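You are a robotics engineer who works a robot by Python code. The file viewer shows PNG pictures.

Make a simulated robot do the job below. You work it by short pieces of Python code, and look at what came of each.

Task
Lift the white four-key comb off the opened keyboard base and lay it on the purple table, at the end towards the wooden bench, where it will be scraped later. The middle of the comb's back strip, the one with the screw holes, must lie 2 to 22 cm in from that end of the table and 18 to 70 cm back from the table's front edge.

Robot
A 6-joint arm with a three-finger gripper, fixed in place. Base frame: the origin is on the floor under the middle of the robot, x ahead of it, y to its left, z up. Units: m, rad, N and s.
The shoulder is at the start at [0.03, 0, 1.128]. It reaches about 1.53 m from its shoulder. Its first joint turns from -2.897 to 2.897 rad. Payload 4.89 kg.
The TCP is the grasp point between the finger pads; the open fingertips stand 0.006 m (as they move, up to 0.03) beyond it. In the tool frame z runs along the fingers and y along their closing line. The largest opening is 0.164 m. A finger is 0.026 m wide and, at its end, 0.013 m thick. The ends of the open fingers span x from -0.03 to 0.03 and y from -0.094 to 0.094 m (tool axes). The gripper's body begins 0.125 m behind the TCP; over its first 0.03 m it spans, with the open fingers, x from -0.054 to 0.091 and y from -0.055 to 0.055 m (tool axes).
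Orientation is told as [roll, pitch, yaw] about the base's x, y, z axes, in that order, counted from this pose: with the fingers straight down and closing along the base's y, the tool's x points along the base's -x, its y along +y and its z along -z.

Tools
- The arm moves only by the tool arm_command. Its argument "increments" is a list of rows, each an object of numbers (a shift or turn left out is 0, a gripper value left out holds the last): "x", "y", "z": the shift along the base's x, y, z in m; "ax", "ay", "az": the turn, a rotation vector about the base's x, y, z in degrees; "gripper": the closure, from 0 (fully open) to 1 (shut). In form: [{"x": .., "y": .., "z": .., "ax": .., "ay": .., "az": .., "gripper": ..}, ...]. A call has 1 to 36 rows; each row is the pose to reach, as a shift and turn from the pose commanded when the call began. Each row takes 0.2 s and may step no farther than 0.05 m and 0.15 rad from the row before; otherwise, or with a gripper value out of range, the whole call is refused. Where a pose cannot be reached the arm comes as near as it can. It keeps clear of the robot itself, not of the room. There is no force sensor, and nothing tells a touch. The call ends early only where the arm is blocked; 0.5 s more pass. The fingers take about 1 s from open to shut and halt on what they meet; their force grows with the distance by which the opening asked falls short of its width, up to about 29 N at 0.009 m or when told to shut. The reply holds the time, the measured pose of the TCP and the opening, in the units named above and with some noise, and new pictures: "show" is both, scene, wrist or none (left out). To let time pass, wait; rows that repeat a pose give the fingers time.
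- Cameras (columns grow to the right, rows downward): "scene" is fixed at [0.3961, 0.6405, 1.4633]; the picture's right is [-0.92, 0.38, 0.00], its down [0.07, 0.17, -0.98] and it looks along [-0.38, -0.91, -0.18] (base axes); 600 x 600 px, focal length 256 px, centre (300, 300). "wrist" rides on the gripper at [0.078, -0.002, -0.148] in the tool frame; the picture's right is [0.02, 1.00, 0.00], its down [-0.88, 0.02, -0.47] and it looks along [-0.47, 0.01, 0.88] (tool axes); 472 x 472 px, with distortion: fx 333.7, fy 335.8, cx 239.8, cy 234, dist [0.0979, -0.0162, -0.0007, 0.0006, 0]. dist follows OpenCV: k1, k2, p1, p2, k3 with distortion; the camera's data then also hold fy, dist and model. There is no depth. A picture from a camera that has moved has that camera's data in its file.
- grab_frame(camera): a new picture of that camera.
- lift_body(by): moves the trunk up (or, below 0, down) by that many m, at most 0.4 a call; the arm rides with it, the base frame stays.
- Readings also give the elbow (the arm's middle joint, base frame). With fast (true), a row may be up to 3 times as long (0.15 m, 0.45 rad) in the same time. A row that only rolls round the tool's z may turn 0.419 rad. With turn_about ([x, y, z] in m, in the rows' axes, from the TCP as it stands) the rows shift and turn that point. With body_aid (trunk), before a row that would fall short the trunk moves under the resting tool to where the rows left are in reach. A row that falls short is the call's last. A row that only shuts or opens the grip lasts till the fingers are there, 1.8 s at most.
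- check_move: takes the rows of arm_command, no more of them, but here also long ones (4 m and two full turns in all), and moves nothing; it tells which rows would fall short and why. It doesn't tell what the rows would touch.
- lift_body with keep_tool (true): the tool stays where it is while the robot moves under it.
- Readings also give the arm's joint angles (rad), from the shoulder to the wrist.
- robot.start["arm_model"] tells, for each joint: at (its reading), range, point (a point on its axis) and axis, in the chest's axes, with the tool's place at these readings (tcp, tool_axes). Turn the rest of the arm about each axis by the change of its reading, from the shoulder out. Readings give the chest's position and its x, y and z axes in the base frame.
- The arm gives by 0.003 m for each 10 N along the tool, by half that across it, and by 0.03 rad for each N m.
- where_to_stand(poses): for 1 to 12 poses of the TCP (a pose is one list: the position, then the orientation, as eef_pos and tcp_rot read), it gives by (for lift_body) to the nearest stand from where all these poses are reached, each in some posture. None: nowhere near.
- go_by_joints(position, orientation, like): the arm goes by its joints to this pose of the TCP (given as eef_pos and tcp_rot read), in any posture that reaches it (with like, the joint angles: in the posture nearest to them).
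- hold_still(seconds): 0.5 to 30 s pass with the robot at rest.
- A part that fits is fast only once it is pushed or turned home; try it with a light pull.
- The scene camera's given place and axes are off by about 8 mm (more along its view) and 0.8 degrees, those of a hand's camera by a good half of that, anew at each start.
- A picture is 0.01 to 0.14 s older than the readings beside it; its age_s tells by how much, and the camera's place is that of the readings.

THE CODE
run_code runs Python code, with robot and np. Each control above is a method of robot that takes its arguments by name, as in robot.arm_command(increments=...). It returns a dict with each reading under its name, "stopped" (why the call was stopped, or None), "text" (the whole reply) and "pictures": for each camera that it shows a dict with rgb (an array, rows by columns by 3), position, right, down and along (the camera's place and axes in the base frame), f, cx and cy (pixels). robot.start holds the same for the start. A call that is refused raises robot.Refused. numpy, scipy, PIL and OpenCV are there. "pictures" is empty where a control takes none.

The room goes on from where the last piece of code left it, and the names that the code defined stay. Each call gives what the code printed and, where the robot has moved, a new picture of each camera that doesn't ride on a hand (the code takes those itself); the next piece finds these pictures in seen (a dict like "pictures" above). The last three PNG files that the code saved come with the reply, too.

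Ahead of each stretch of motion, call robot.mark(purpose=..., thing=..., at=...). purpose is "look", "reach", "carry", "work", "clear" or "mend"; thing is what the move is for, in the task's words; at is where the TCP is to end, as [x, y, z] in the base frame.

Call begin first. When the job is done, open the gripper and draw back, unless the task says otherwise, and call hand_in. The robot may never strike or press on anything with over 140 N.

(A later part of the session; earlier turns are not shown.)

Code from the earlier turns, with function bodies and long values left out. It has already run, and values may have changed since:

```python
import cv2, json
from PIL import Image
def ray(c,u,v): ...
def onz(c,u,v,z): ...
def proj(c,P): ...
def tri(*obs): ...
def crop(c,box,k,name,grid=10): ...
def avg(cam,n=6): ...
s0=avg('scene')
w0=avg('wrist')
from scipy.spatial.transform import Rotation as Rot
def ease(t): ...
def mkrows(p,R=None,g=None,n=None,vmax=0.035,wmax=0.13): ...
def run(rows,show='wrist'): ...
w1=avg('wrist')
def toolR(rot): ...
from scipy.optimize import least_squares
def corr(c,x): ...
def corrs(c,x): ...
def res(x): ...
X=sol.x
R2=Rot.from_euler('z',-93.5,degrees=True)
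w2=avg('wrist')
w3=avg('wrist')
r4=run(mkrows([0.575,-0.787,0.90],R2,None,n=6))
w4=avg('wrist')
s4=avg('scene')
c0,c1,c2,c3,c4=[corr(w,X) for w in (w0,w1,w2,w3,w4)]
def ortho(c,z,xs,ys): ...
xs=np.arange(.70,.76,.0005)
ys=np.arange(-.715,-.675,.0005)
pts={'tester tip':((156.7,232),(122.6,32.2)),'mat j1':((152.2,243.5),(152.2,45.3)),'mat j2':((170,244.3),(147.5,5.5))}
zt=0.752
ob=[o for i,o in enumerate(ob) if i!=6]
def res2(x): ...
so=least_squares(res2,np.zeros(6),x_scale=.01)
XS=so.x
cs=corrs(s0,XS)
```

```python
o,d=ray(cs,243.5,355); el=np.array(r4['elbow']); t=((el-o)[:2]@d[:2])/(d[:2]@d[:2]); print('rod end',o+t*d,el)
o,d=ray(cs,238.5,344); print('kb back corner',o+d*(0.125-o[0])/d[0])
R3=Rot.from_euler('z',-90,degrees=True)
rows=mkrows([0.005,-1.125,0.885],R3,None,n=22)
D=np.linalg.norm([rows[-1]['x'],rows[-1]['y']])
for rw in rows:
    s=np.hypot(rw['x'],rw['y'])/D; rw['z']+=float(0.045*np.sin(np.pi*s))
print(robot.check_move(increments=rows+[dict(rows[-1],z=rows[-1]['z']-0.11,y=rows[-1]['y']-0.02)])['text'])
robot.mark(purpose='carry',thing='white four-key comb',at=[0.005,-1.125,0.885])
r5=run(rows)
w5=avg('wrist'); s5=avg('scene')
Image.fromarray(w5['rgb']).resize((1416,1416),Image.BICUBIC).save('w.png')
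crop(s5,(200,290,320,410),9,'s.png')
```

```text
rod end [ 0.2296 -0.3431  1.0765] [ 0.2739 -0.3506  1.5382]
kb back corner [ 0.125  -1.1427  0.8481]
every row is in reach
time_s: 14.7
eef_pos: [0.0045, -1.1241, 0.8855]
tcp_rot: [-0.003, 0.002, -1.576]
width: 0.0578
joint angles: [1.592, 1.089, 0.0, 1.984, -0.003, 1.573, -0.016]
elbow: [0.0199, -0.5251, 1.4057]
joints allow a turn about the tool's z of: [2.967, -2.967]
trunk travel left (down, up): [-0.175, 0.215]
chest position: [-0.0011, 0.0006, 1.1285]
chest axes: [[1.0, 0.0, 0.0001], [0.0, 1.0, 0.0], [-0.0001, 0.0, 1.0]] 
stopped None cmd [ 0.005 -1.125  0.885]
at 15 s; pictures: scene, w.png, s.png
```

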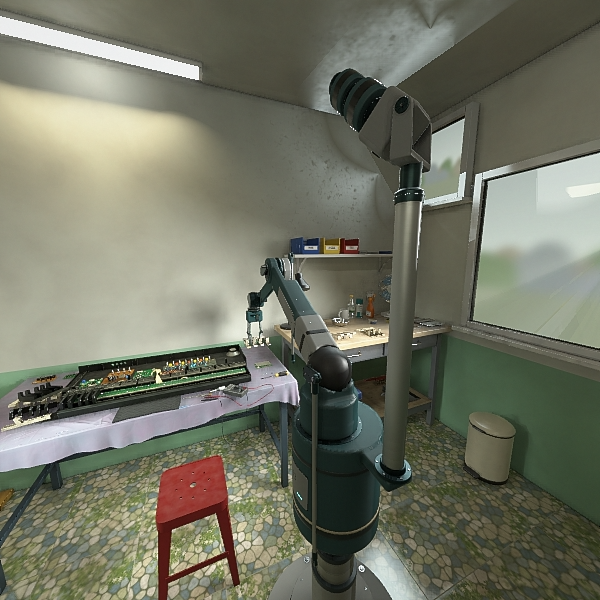

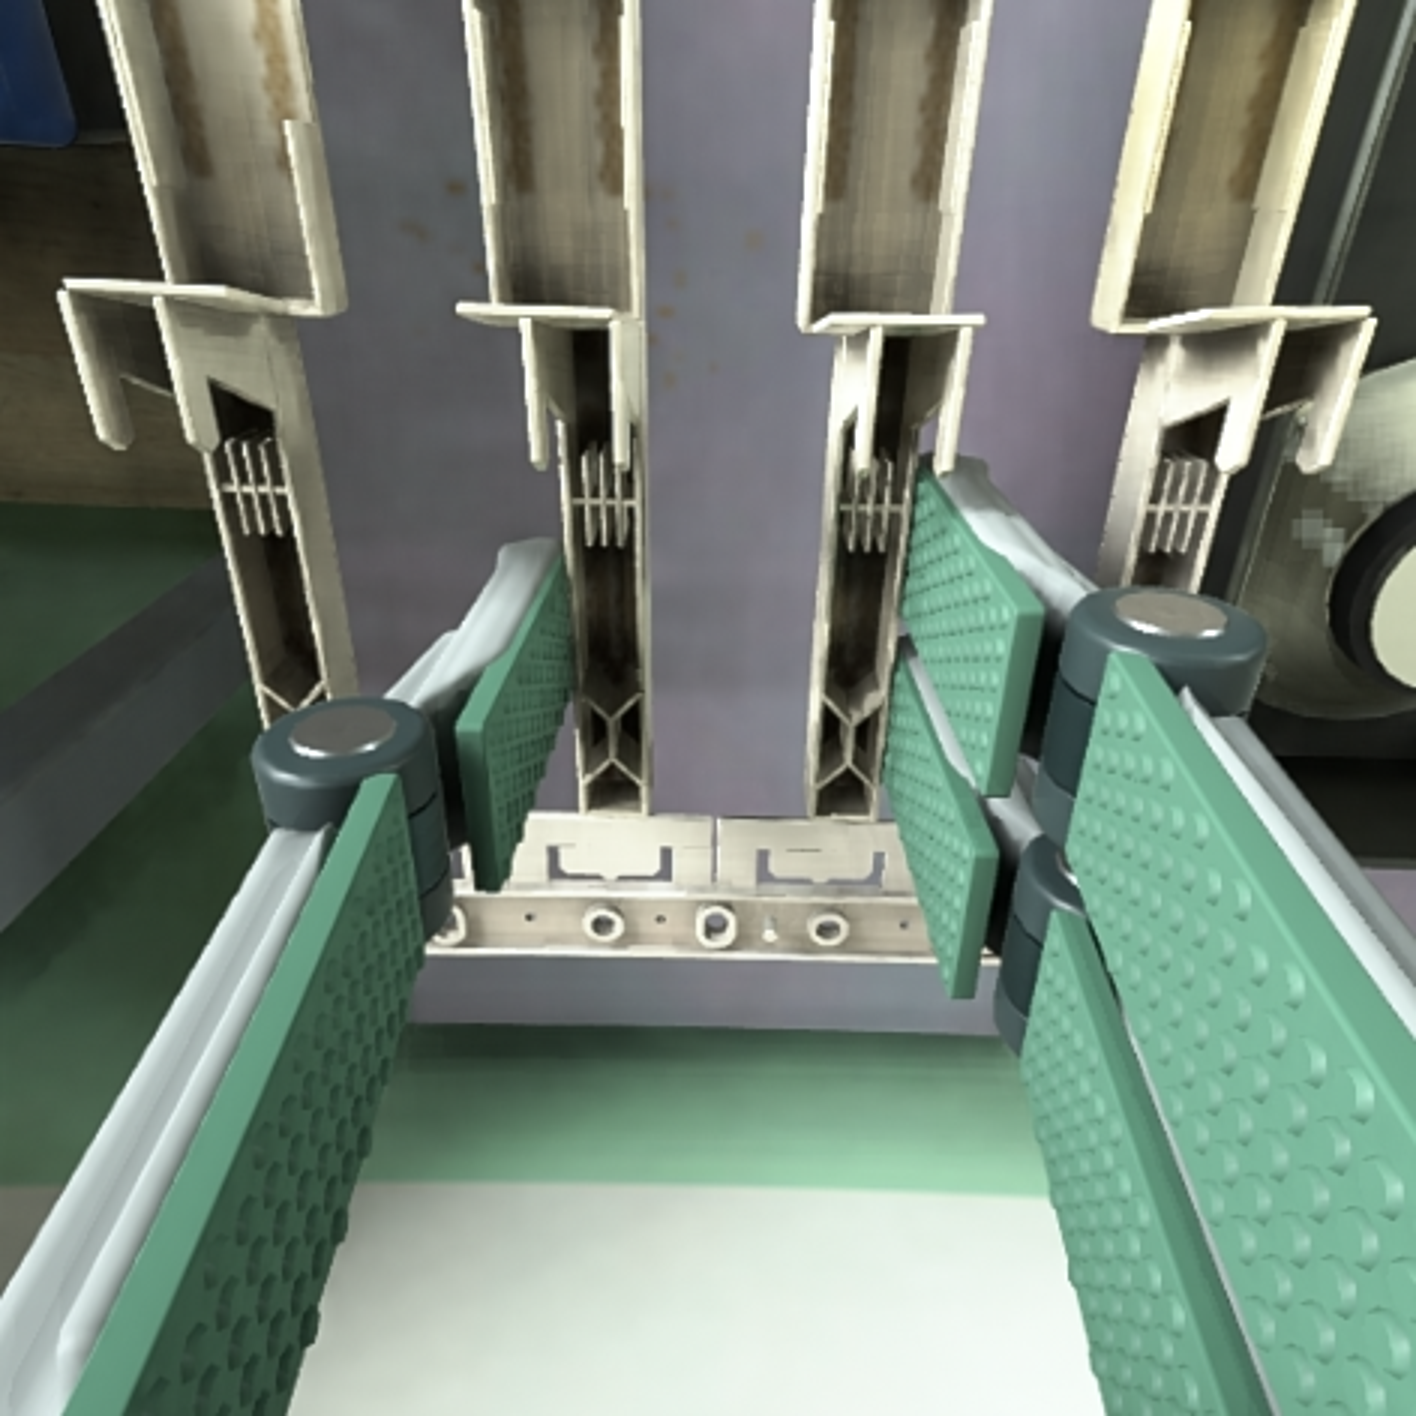

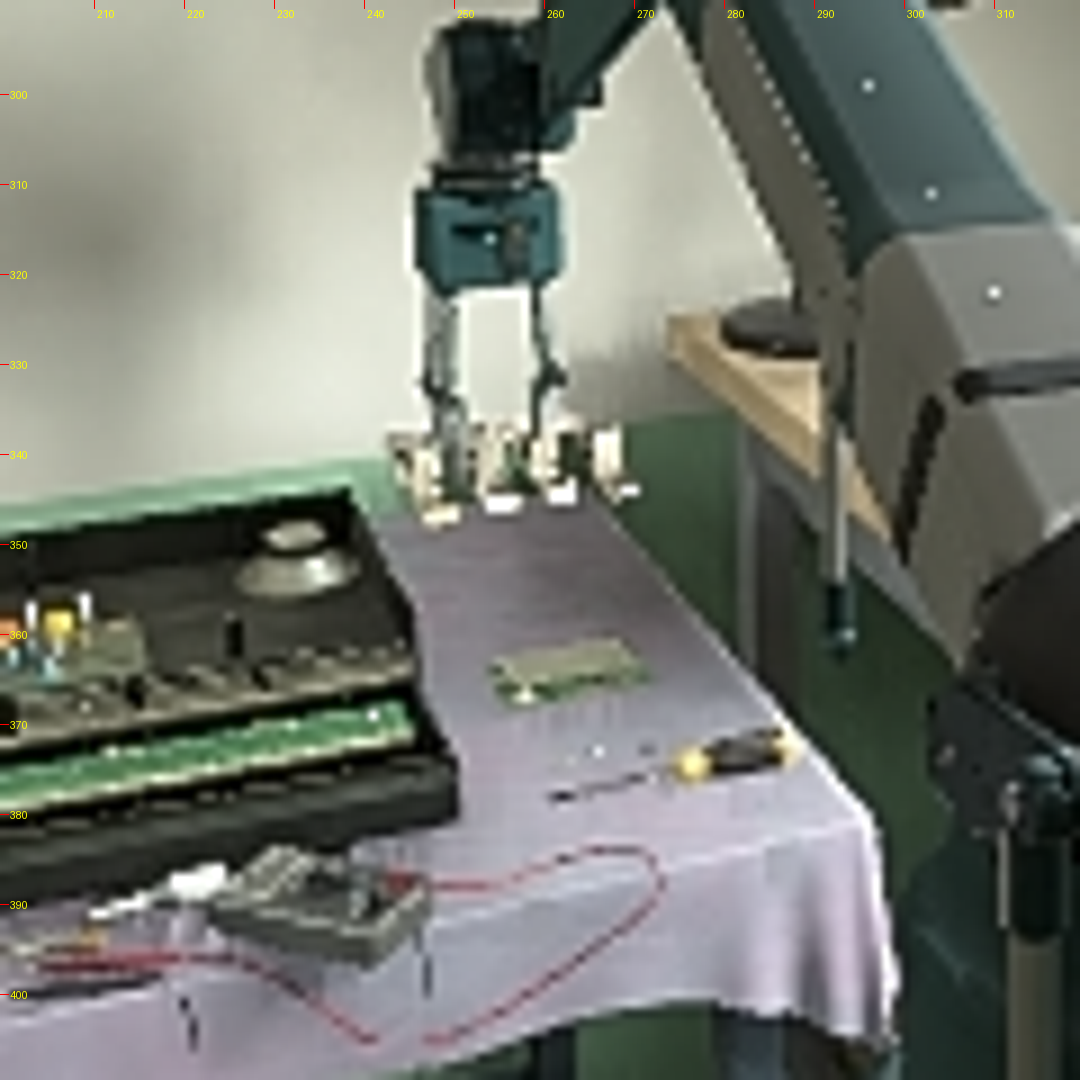

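```python
c5=corr(w5,X); zt=.751
for n,uv in dict(back1=(150,341),back2=(320,344.5),purpleL1=(101,10),purpleL2=(110,180),purpleL3=(122,225),darkL1=(50,85),darkL2=(70,170),darkL3=(84,230),purpleR1=(380,10),purpleR2=(377,130),purpleR3=(366,190),darkR=(402,190),kbback=(460,289),top=(240,0),spot=(151.5,62.3)).items():
    print(n,onz(c5,*uv,zt))
P5=np.array(r5['eef_pos']);T5=toolR(r5['tcp_rot'])
print('strip mid rel',onz(c5,238.5,308.3,P5[2]-0.0167)-P5)
print('TCP in scene',proj(cs,P5+[0,0,-.02]), 'k4 tip',proj(cs,P5+[.068,.098,-.032]))
g=(w5['rgb']/255.)**.6
crop((g*255).astype(np.uint8),(0,0,160,260),5,'a.png',20)
crop((g*255).astype(np.uint8),(312,0,472,320),4,'b.png',20)
```

```text
back1 [-0.0951 -1.3368  0.751 ]
back2 [ 0.0956 -1.3372  0.751 ]
purpleL1 [-0.0911 -1.0309  0.751 ]
purpleL2 [-0.1081 -1.1492  0.751 ]
purpleL3 [-0.1048 -1.1922  0.751 ]
darkL1 [-0.1381 -1.0773  0.751 ]
darkL2 [-0.1396 -1.1413  0.751 ]
darkL3 [-0.1403 -1.198   0.751 ]
purpleR1 [ 0.0966 -1.0294  0.751 ]
purpleR2 [ 0.1119 -1.1052  0.751 ]
purpleR3 [ 0.1133 -1.1548  0.751 ]
darkR [ 0.1432 -1.1547  0.751 ]
kbback [ 0.2209 -1.2565  0.751 ]
top [ 0.0029 -1.0234  0.751 ]
spot [-0.0612 -1.0599  0.751 ]
strip mid rel [ 0.0009 -0.0642 -0.0167]
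TCP in scene [[255.6446 340.1684]] k4 tip [[249.2059 347.4676]]
at 15 s; pictures: a.png, b.png
```

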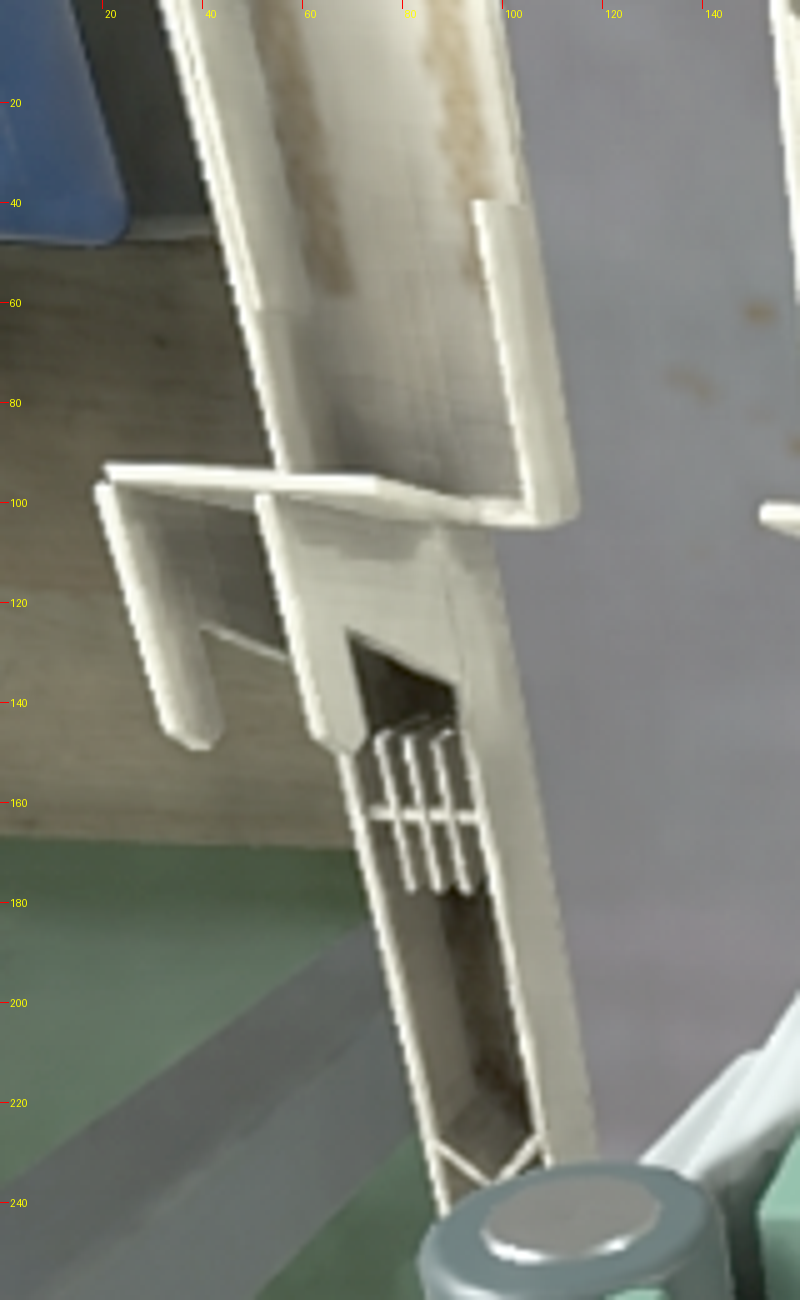

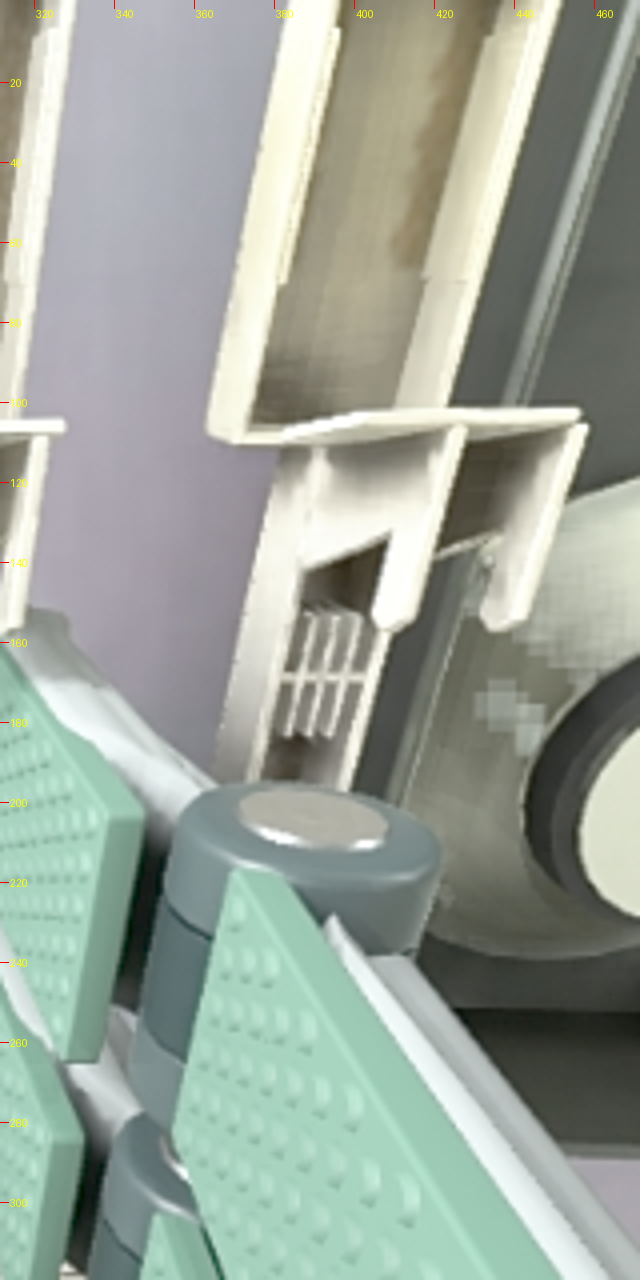

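```python
R4=Rot.from_euler('x',1.5,degrees=True)*R3
robot.mark(purpose='carry',thing='white four-key comb',at=[0.003,-1.135,0.7835])
r6=run(mkrows([0.003,-1.135,0.7835],R4,None,n=10))
w6=avg('wrist'); s6=avg('scene')
Image.fromarray(w6['rgb']).resize((1416,1416),Image.BICUBIC).save('w.png')
crop(s6,(200,290,320,410),9,'s.png')
```

```text
time_s: 17.0
eef_pos: [0.0035, -1.1355, 0.7829]
tcp_rot: [-0.001, 0.029, -1.57]
width: 0.0578
joint angles: [1.593, 1.223, 0.0, 2.044, -0.003, 1.6, -0.024]
elbow: [0.0161, -0.5545, 1.3336]
joints allow a turn about the tool's z of: [2.967, -2.967]
trunk travel left (down, up): [-0.175, 0.215]
chest position: [-0.001, 0.0005, 1.1285]
chest axes: [[1.0, 0.0, 0.0], [0.0, 1.0, 0.0001], [0.0, -0.0001, 1.0]] 
stopped None cmd [ 0.003  -1.135   0.7835]
at 17 s; pictures: scene, w.png, s.png
```

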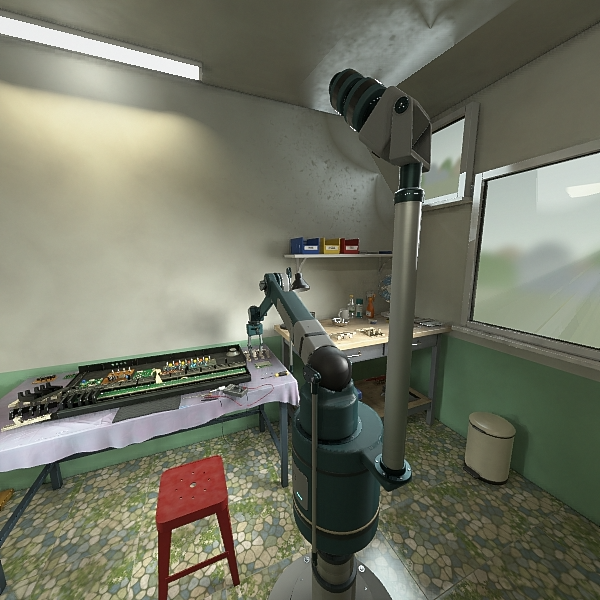

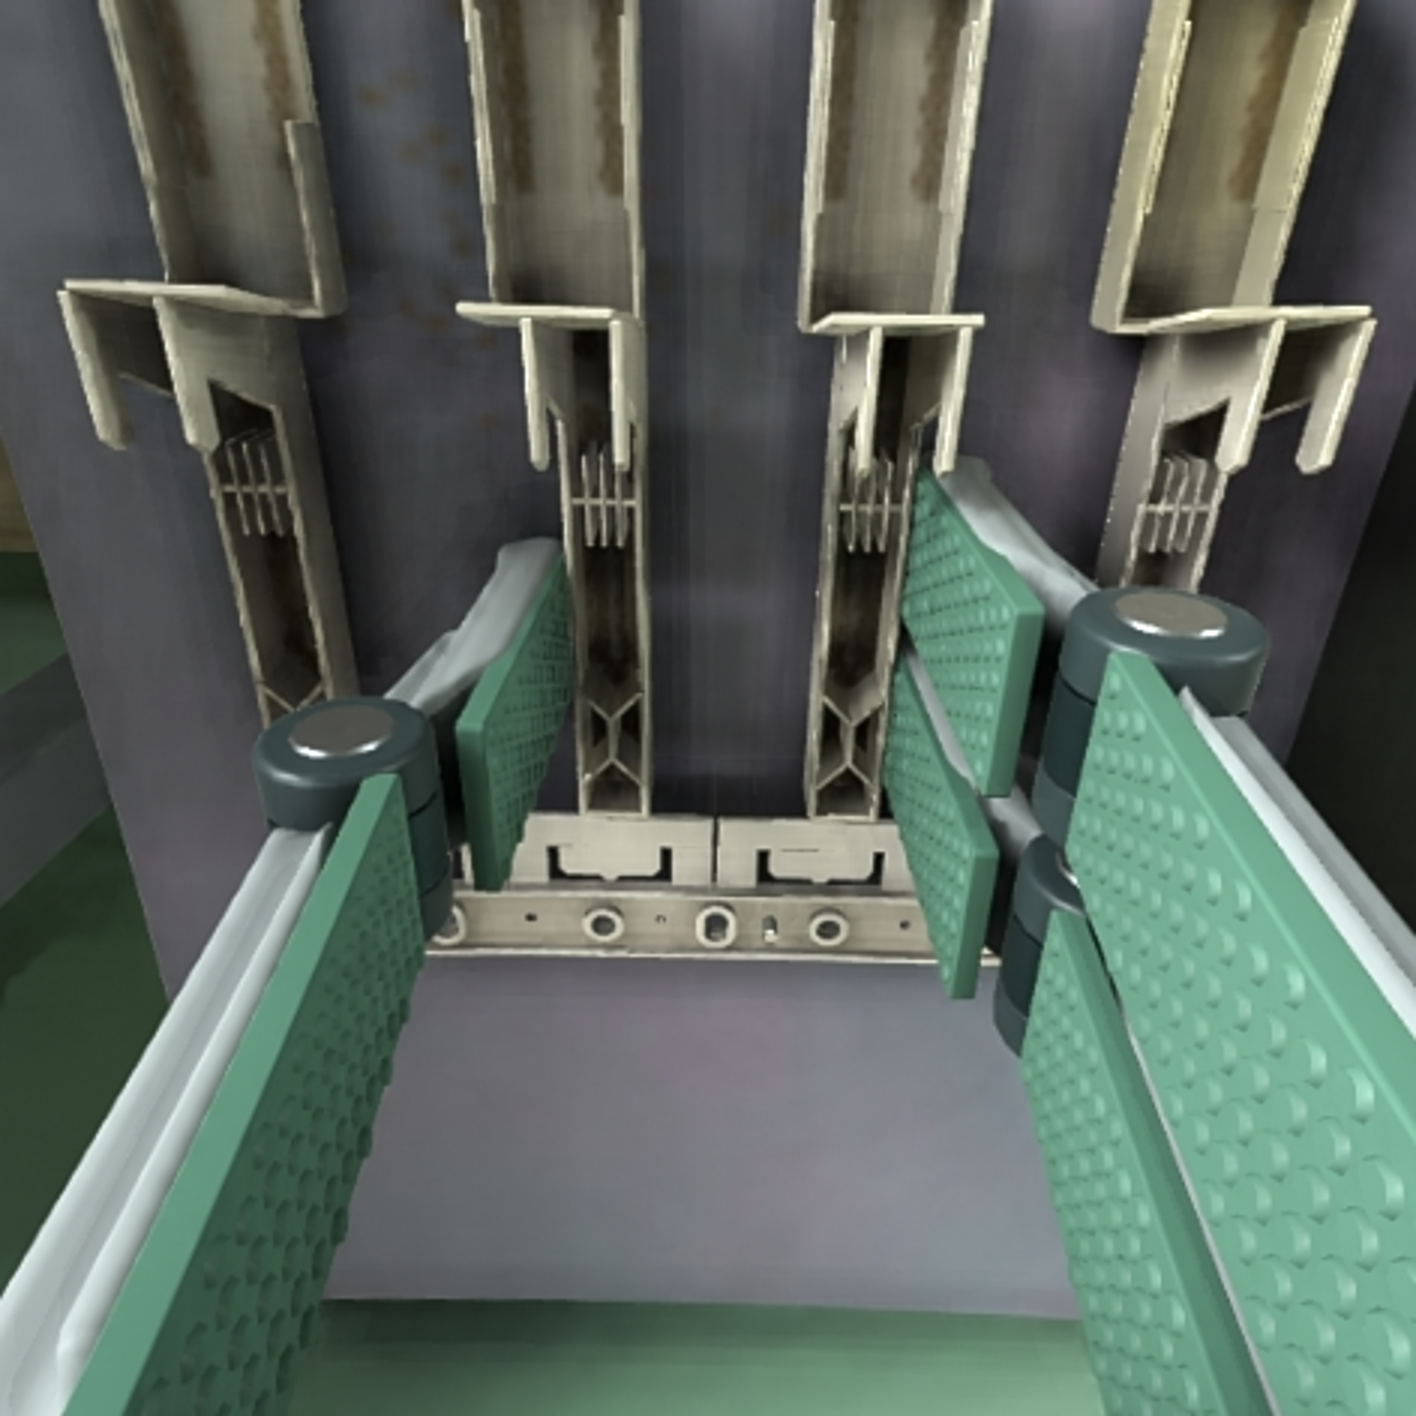

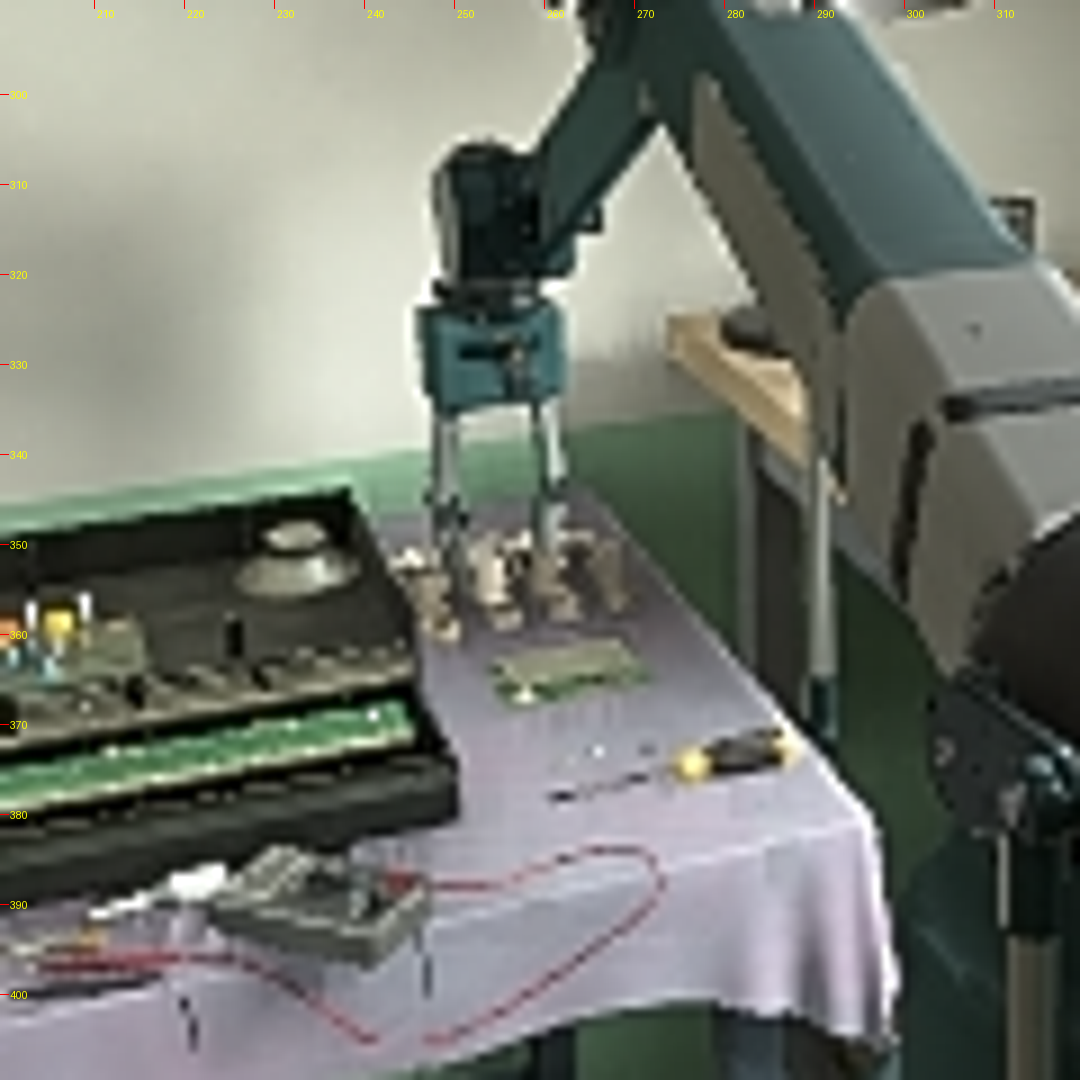

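```python
c6=corr(w6,X)
xs=np.arange(-.11,.11,.0004);ys=np.arange(-1.14,-1.03,.0004)[::-1]
def enh(a): 
    a=a.astype(float); d=a[...,0]-a[...,2]; d=cv2.GaussianBlur(d,(0,0),1.2); return np.clip((d+25)*5,0,255).astype(np.uint8)
Image.fromarray(np.vstack([enh(ortho(c5,.75,xs,ys)),enh(ortho(c6,.75,xs,ys))])).resize((1100,1100)).save('a.png')
def edge(c,u,v0,v1):
    a=c['rgb'][v0:v1,u-4:u+5].astype(float).mean(1); d=a[:,1]-(a[:,0]+a[:,2])/2
    m=(d[:2].mean()+d[-2:].mean())/2; i=np.argmax(d>m); return v0+i-1+(m-d[i-1])/(d[i]-d[i-1])
for u in (170,240,310):
    v5=edge(c5,u,335,351); v6=edge(c6,u,427,445)
    print(u,v5,v6,[(z,round(onz(c5,u,v5,z)[1],4),round(onz(c6,u,v6,z)[1],4)) for z in (.74,.745,.75)])
for u,v in [(1,146),(20,207),(53,325),(471,133),(432,247)]: print(onz(c6,u,v,.748))
```

```text
170 341.0858208955224 433.14912280701753 [(0.74, np.float64(-1.348), np.float64(-1.3527)), (0.745, np.float64(-1.3429), np.float64(-1.3452)), (0.75, np.float64(-1.3377), np.float64(-1.3376))]
240 342.3529411764706 433.98026315789474 [(0.74, np.float64(-1.3485), np.float64(-1.3523)), (0.745, np.float64(-1.3433), np.float64(-1.3448)), (0.75, np.float64(-1.3382), np.float64(-1.3372))]
310 344.4675 436.8345588235294 [(0.74, np.float64(-1.349), np.float64(-1.3528)), (0.745, np.float64(-1.3438), np.float64(-1.3452)), (0.75, np.float64(-1.3387), np.float64(-1.3376))]
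[-0.1229 -1.1086  0.748 ]
[-0.1231 -1.1424  0.748 ]
[-0.124  -1.2286  0.748 ]
[ 0.1179 -1.0973  0.748 ]
[ 0.1173 -1.1623  0.748 ]
at 17 s; pictures: a.png
```

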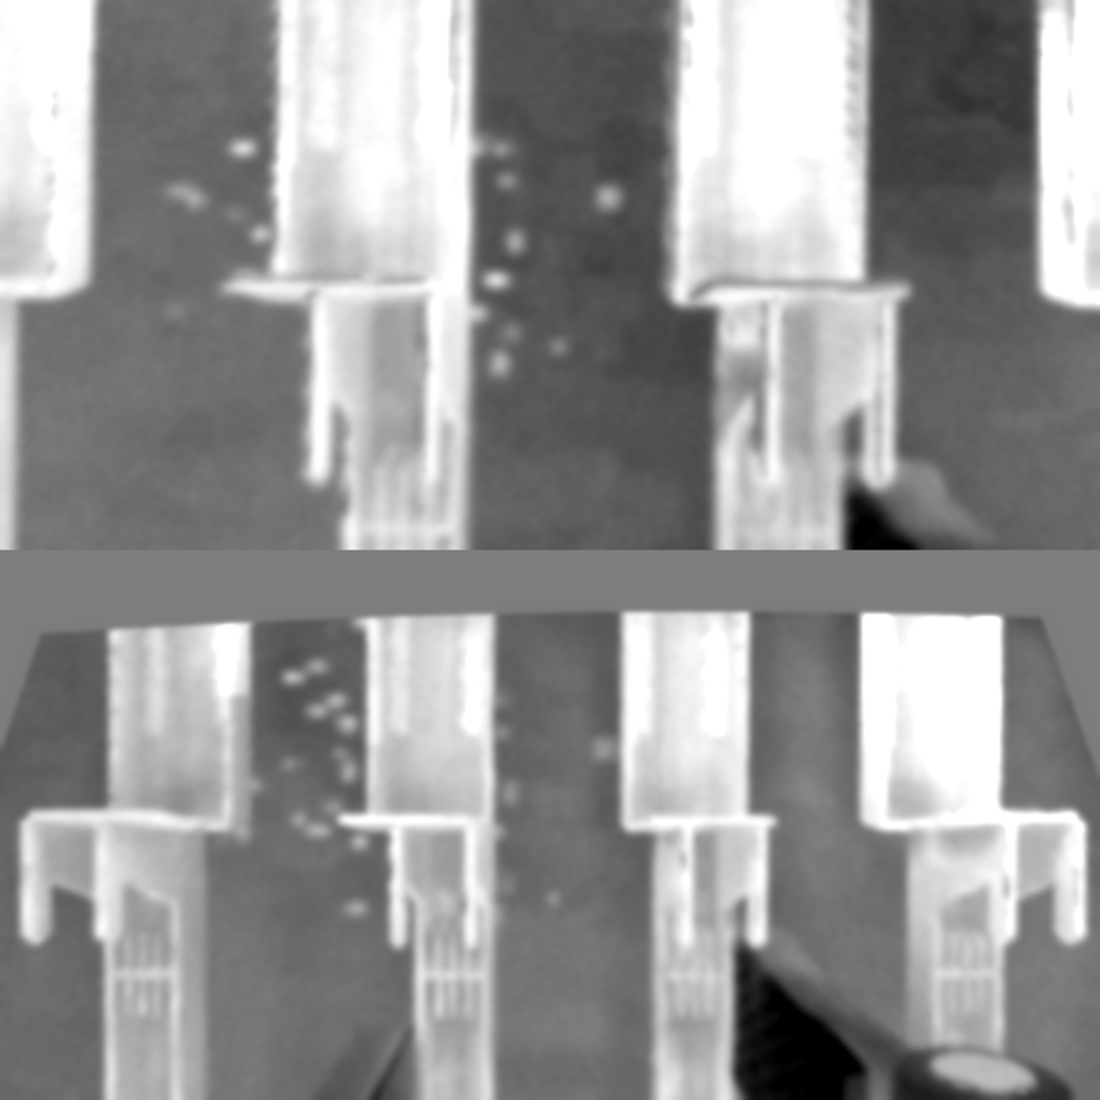

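```python
robot.mark(purpose='carry',thing='white four-key comb',at=[0.003,-1.135,0.7808])
r7=run(mkrows([0.003,-1.135,0.7808],None,None,n=2))
w7=avg('wrist')
def hooks(c): return np.hstack([c['rgb'][80:170,5:125],c['rgb'][80:170,352:472]])
Image.fromarray(np.vstack([hooks(w3),hooks(w6),hooks(w7)])).resize((1200,1350),Image.BICUBIC).save('a.png')
```

```text
time_s: 17.7
eef_pos: [0.003, -1.1361, 0.781]
tcp_rot: [-0.001, 0.029, -1.57]
width: 0.0578
joint angles: [1.593, 1.225, 0.0, 2.046, -0.002, 1.599, -0.024]
elbow: [0.0166, -0.5555, 1.3282]
joints allow a turn about the tool's z of: [2.967, -2.967]
trunk travel left (down, up): [-0.175, 0.215]
chest position: [-0.001, 0.0005, 1.1285]
chest axes: [[1.0, 0.0, 0.0], [0.0, 1.0, 0.0001], [0.0, -0.0001, 1.0]] 
stopped None cmd [ 0.003  -1.135   0.7808]
at 18 s; pictures: scene, a.png
```

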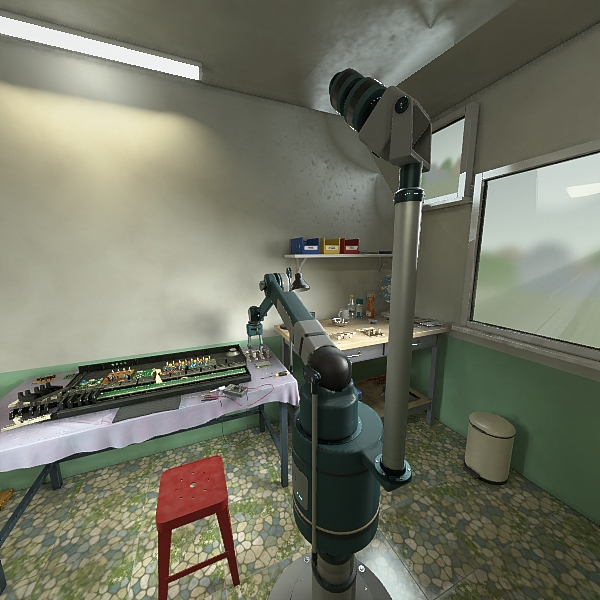

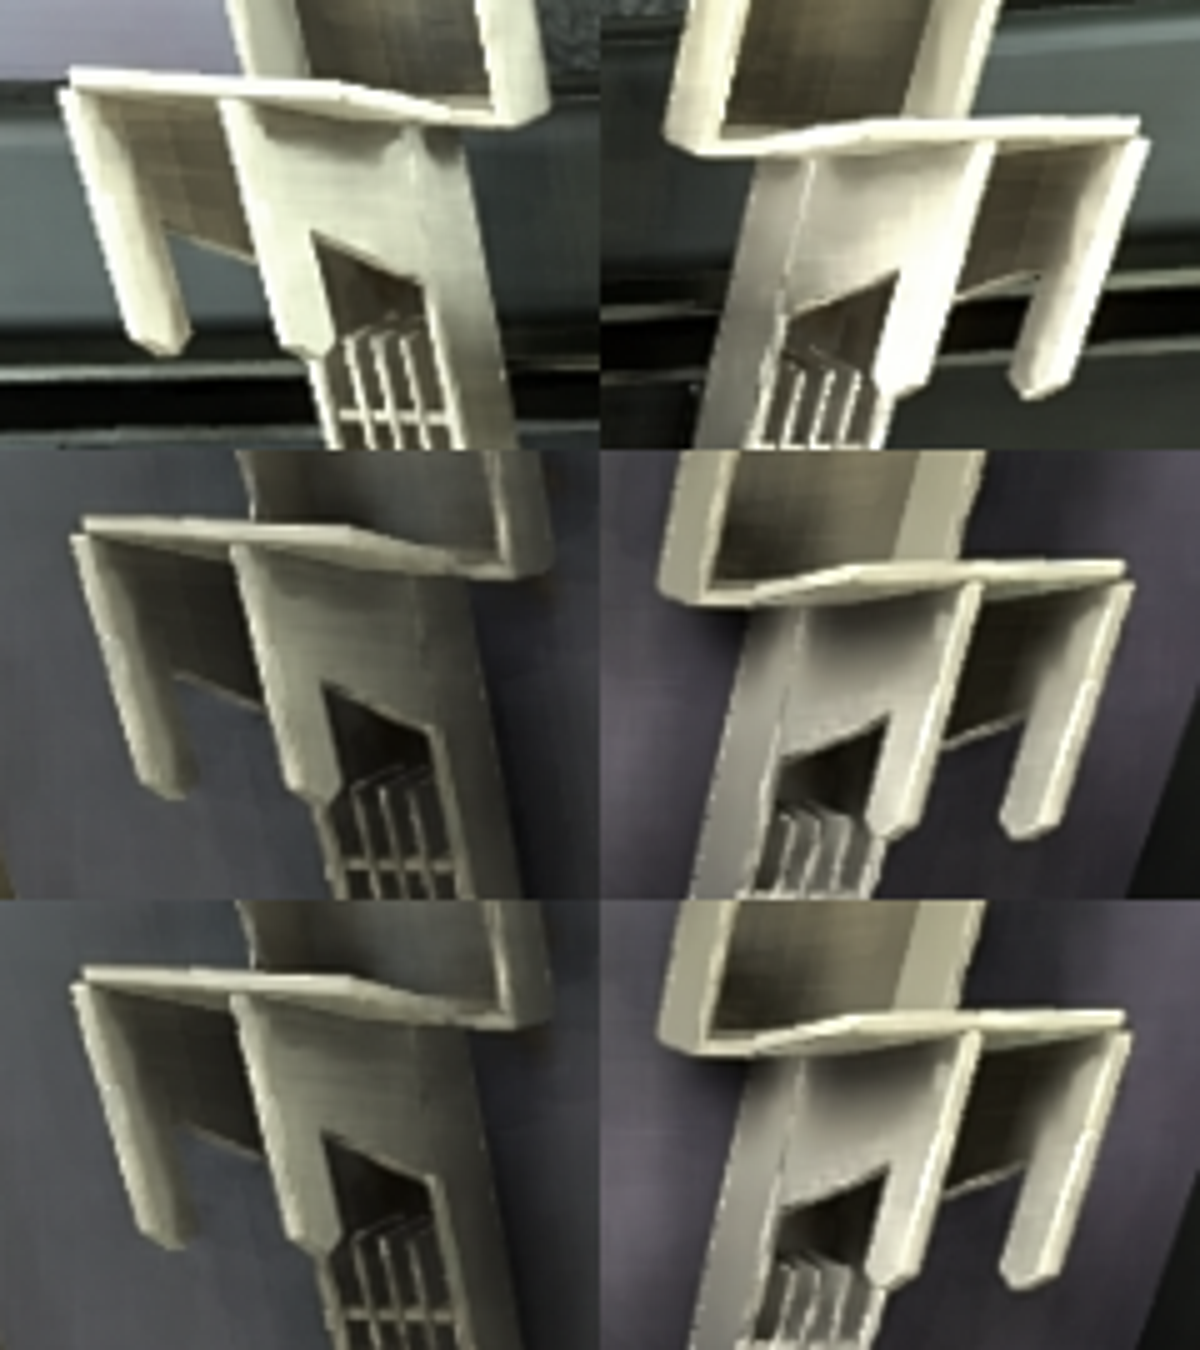

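```python
robot.mark(purpose='carry',thing='white four-key comb',at=[0.003,-1.135,0.7783])
r8=run(mkrows([0.003,-1.135,0.7783],None,None,n=2))
w8=avg('wrist')
def shift(a,b,box):
    A=a['rgb'][box[1]:box[3],box[0]:box[2]].mean(2).astype(np.float32);B=b['rgb'][box[1]:box[3],box[0]:box[2]].mean(2).astype(np.float32)
    M=np.eye(2,3,dtype=np.float32); cv2.findTransformECC(A,B,M,cv2.MOTION_TRANSLATION); return M[:,2]
sh=[shift(w7,w8,b) for b in [(10,85,80,155),(400,95,468,165),(180,290,300,325)]]
print(sh)
touch=abs(sh[0][0])>0.4 or abs(sh[1][0])>0.4
print('touch',touch)
if touch:
    robot.mark(purpose='clear',thing='white four-key comb',at=[0.003,-1.135,0.7783])
    r9=run([dict(gripper=g) for g in (0.62,0.55,0.49)])
    w9=avg('wrist')
    Image.fromarray(w9['rgb']).resize((1416,1416),Image.BICUBIC).save('w.png')
Image.fromarray(np.vstack([hooks(w3),hooks(w7),hooks(w8)])).resize((1200,1350),Image.BICUBIC).save('a.png')
```

```text
time_s: 18.3
eef_pos: [0.0036, -1.1363, 0.78]
tcp_rot: [0.002, 0.026, -1.569]
width: 0.0578
joint angles: [1.595, 1.225, 0.0, 2.049, 0.002, 1.597, -0.026]
elbow: [0.0166, -0.5555, 1.3282]
joints allow a turn about the tool's z of: [2.967, -2.967]
trunk travel left (down, up): [-0.175, 0.215]
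chest position: [-0.001, 0.0009, 1.1286]
chest axes: [[1.0, 0.0, 0.0], [0.0, 1.0, -0.0003], [0.0, 0.0003, 1.0]] 
stopped None cmd [ 0.003  -1.135   0.7783]
[array([-1.3617,  0.9911], dtype=float32), array([2.255, 2.507], dtype=float32), array([-0.0077,  0.0005], dtype=float32)]
touch True
time_s: 20.1
eef_pos: [0.0021, -1.1352, 0.7777]
tcp_rot: [0.004, 0.029, -1.567]
width: 0.0839
joint angles: [1.595, 1.229, 0.0, 2.049, 0.002, 1.6, -0.028]
elbow: [0.016, -0.56, 1.328]
joints allow a turn about the tool's z of: [2.967, -2.967]
trunk travel left (down, up): [-0.175, 0.215]
chest position: [-0.001, 0.0005, 1.1285]
chest axes: [[1.0, 0.0, 0.0], [0.0, 1.0, 0.0001], [0.0, -0.0001, 1.0]] 
stopped None cmd [ 0.003  -1.135   0.7783]
at 20 s; pictures: scene, w.png, a.png
```

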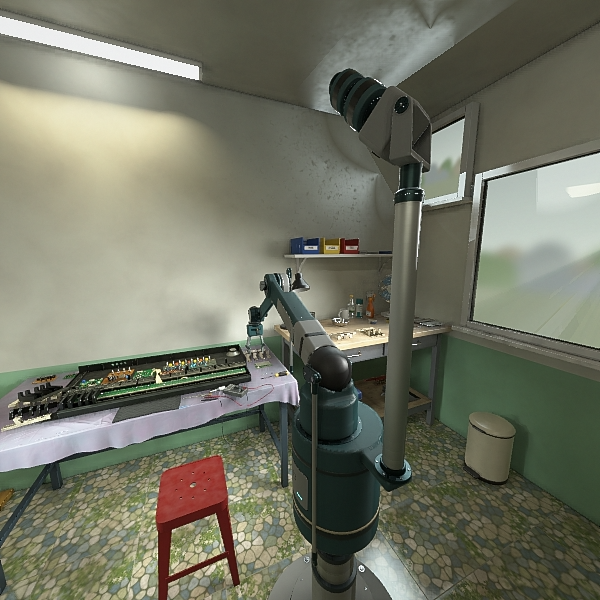

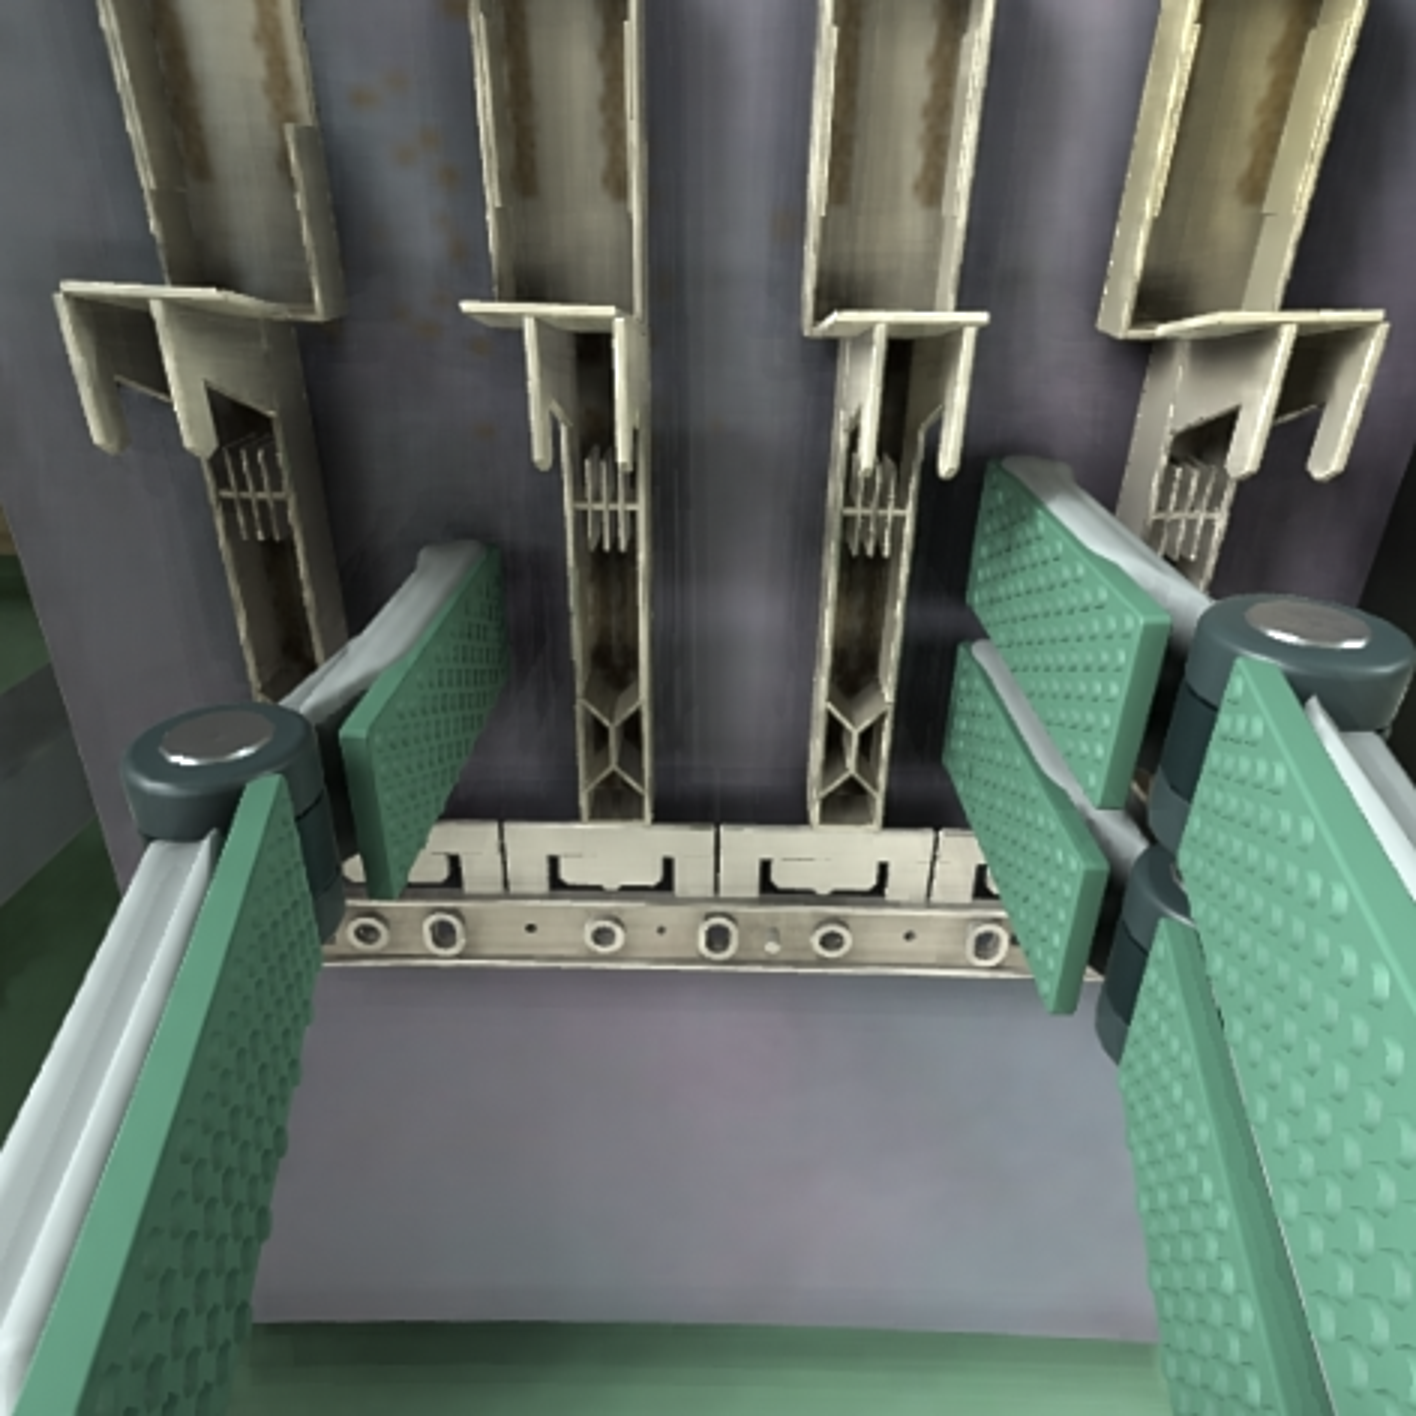

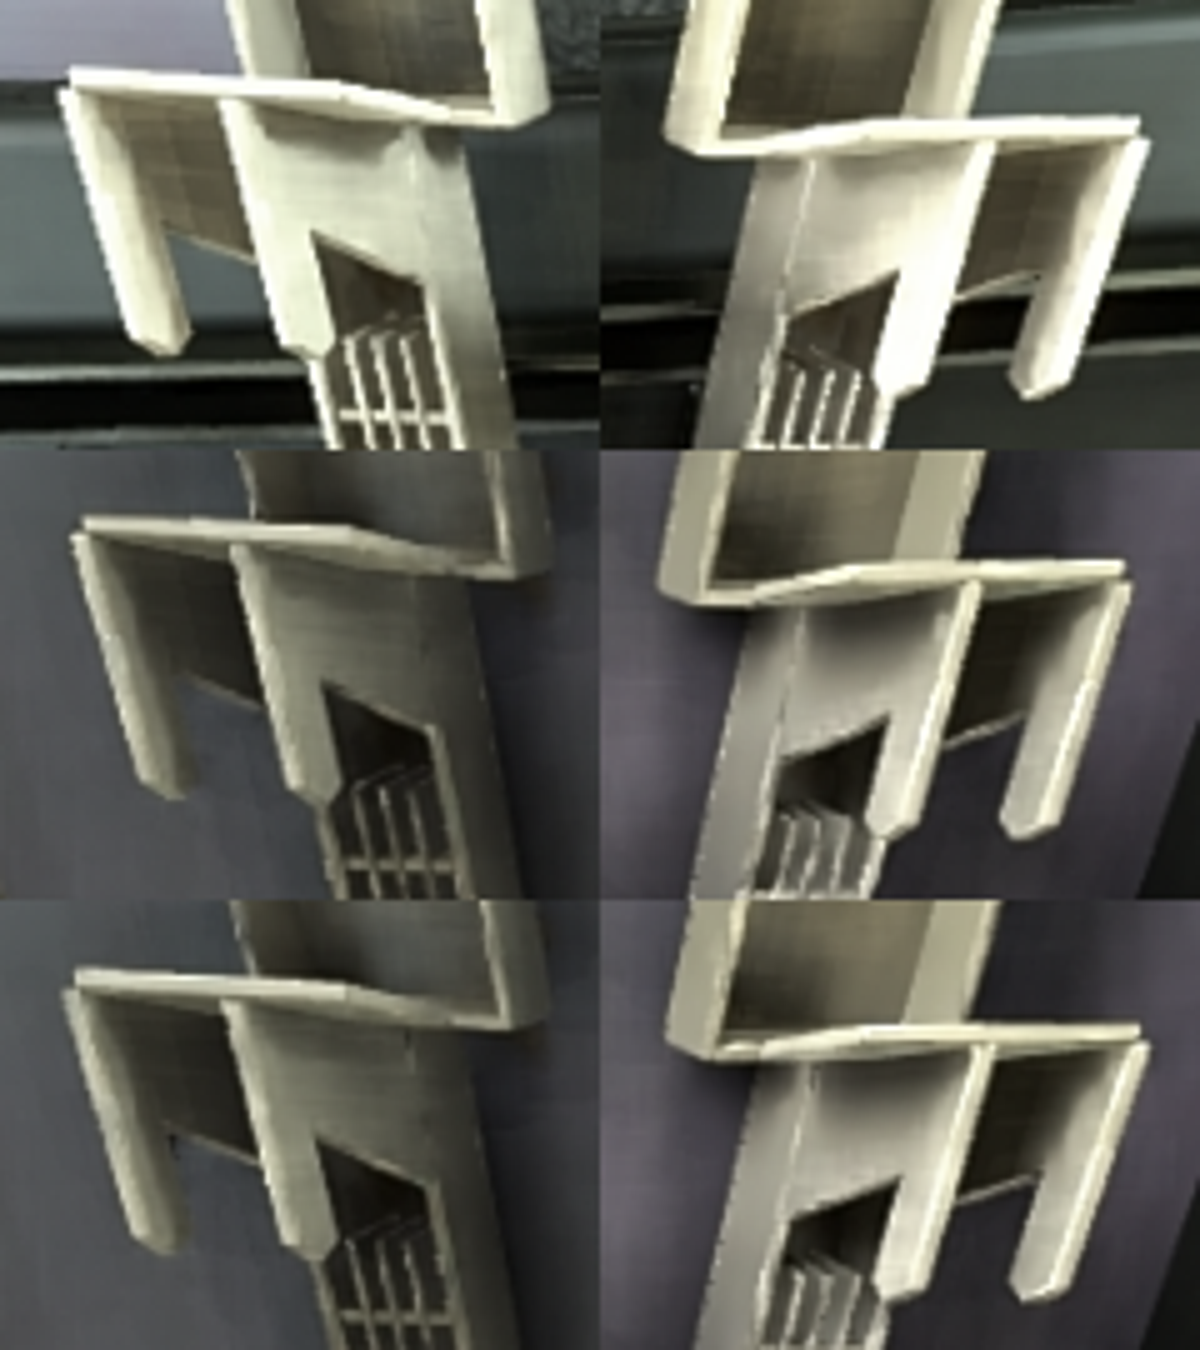

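```python
robot.mark(purpose='clear',thing='white four-key comb',at=[0.003,-1.085,0.98])
rows=mkrows([0.003,-1.085,0.98],R3,None,n=10)
H=rows[-1]['z']
for rw in rows:
    t=float(np.clip((rw['z']-0.07)/(H-0.07),0,1))
    rw['y']=0.05*t*t; rw['gripper']=0.49*(1-t)
r10=run(rows)
w10=avg('wrist'); s10=avg('scene')
Image.fromarray(w10['rgb']).resize((1416,1416),Image.BICUBIC).save('w.png')
Image.fromarray(np.vstack([s0['rgb'][320:450,0:320],s10['rgb'][320:450,0:320]])).resize((1600,1300),Image.BICUBIC).save('s.png')
```

```text
time_s: 22.6
eef_pos: [0.002, -1.0852, 0.9809]
tcp_rot: [-0.001, -0.006, -1.568]
width: 0.1642
joint angles: [1.597, 0.932, 0.0, 1.955, 0.0, 1.564, -0.028]
elbow: [0.0192, -0.4787, 1.4835]
joints allow a turn about the tool's z of: [2.967, -2.967]
trunk travel left (down, up): [-0.175, 0.215]
chest position: [-0.001, 0.0005, 1.1285]
chest axes: [[1.0, 0.0, 0.0], [0.0, 1.0, 0.0001], [0.0, -0.0001, 1.0]] 
stopped None cmd [ 0.003 -1.085  0.98 ]
at 23 s; pictures: scene, w.png, s.png
```

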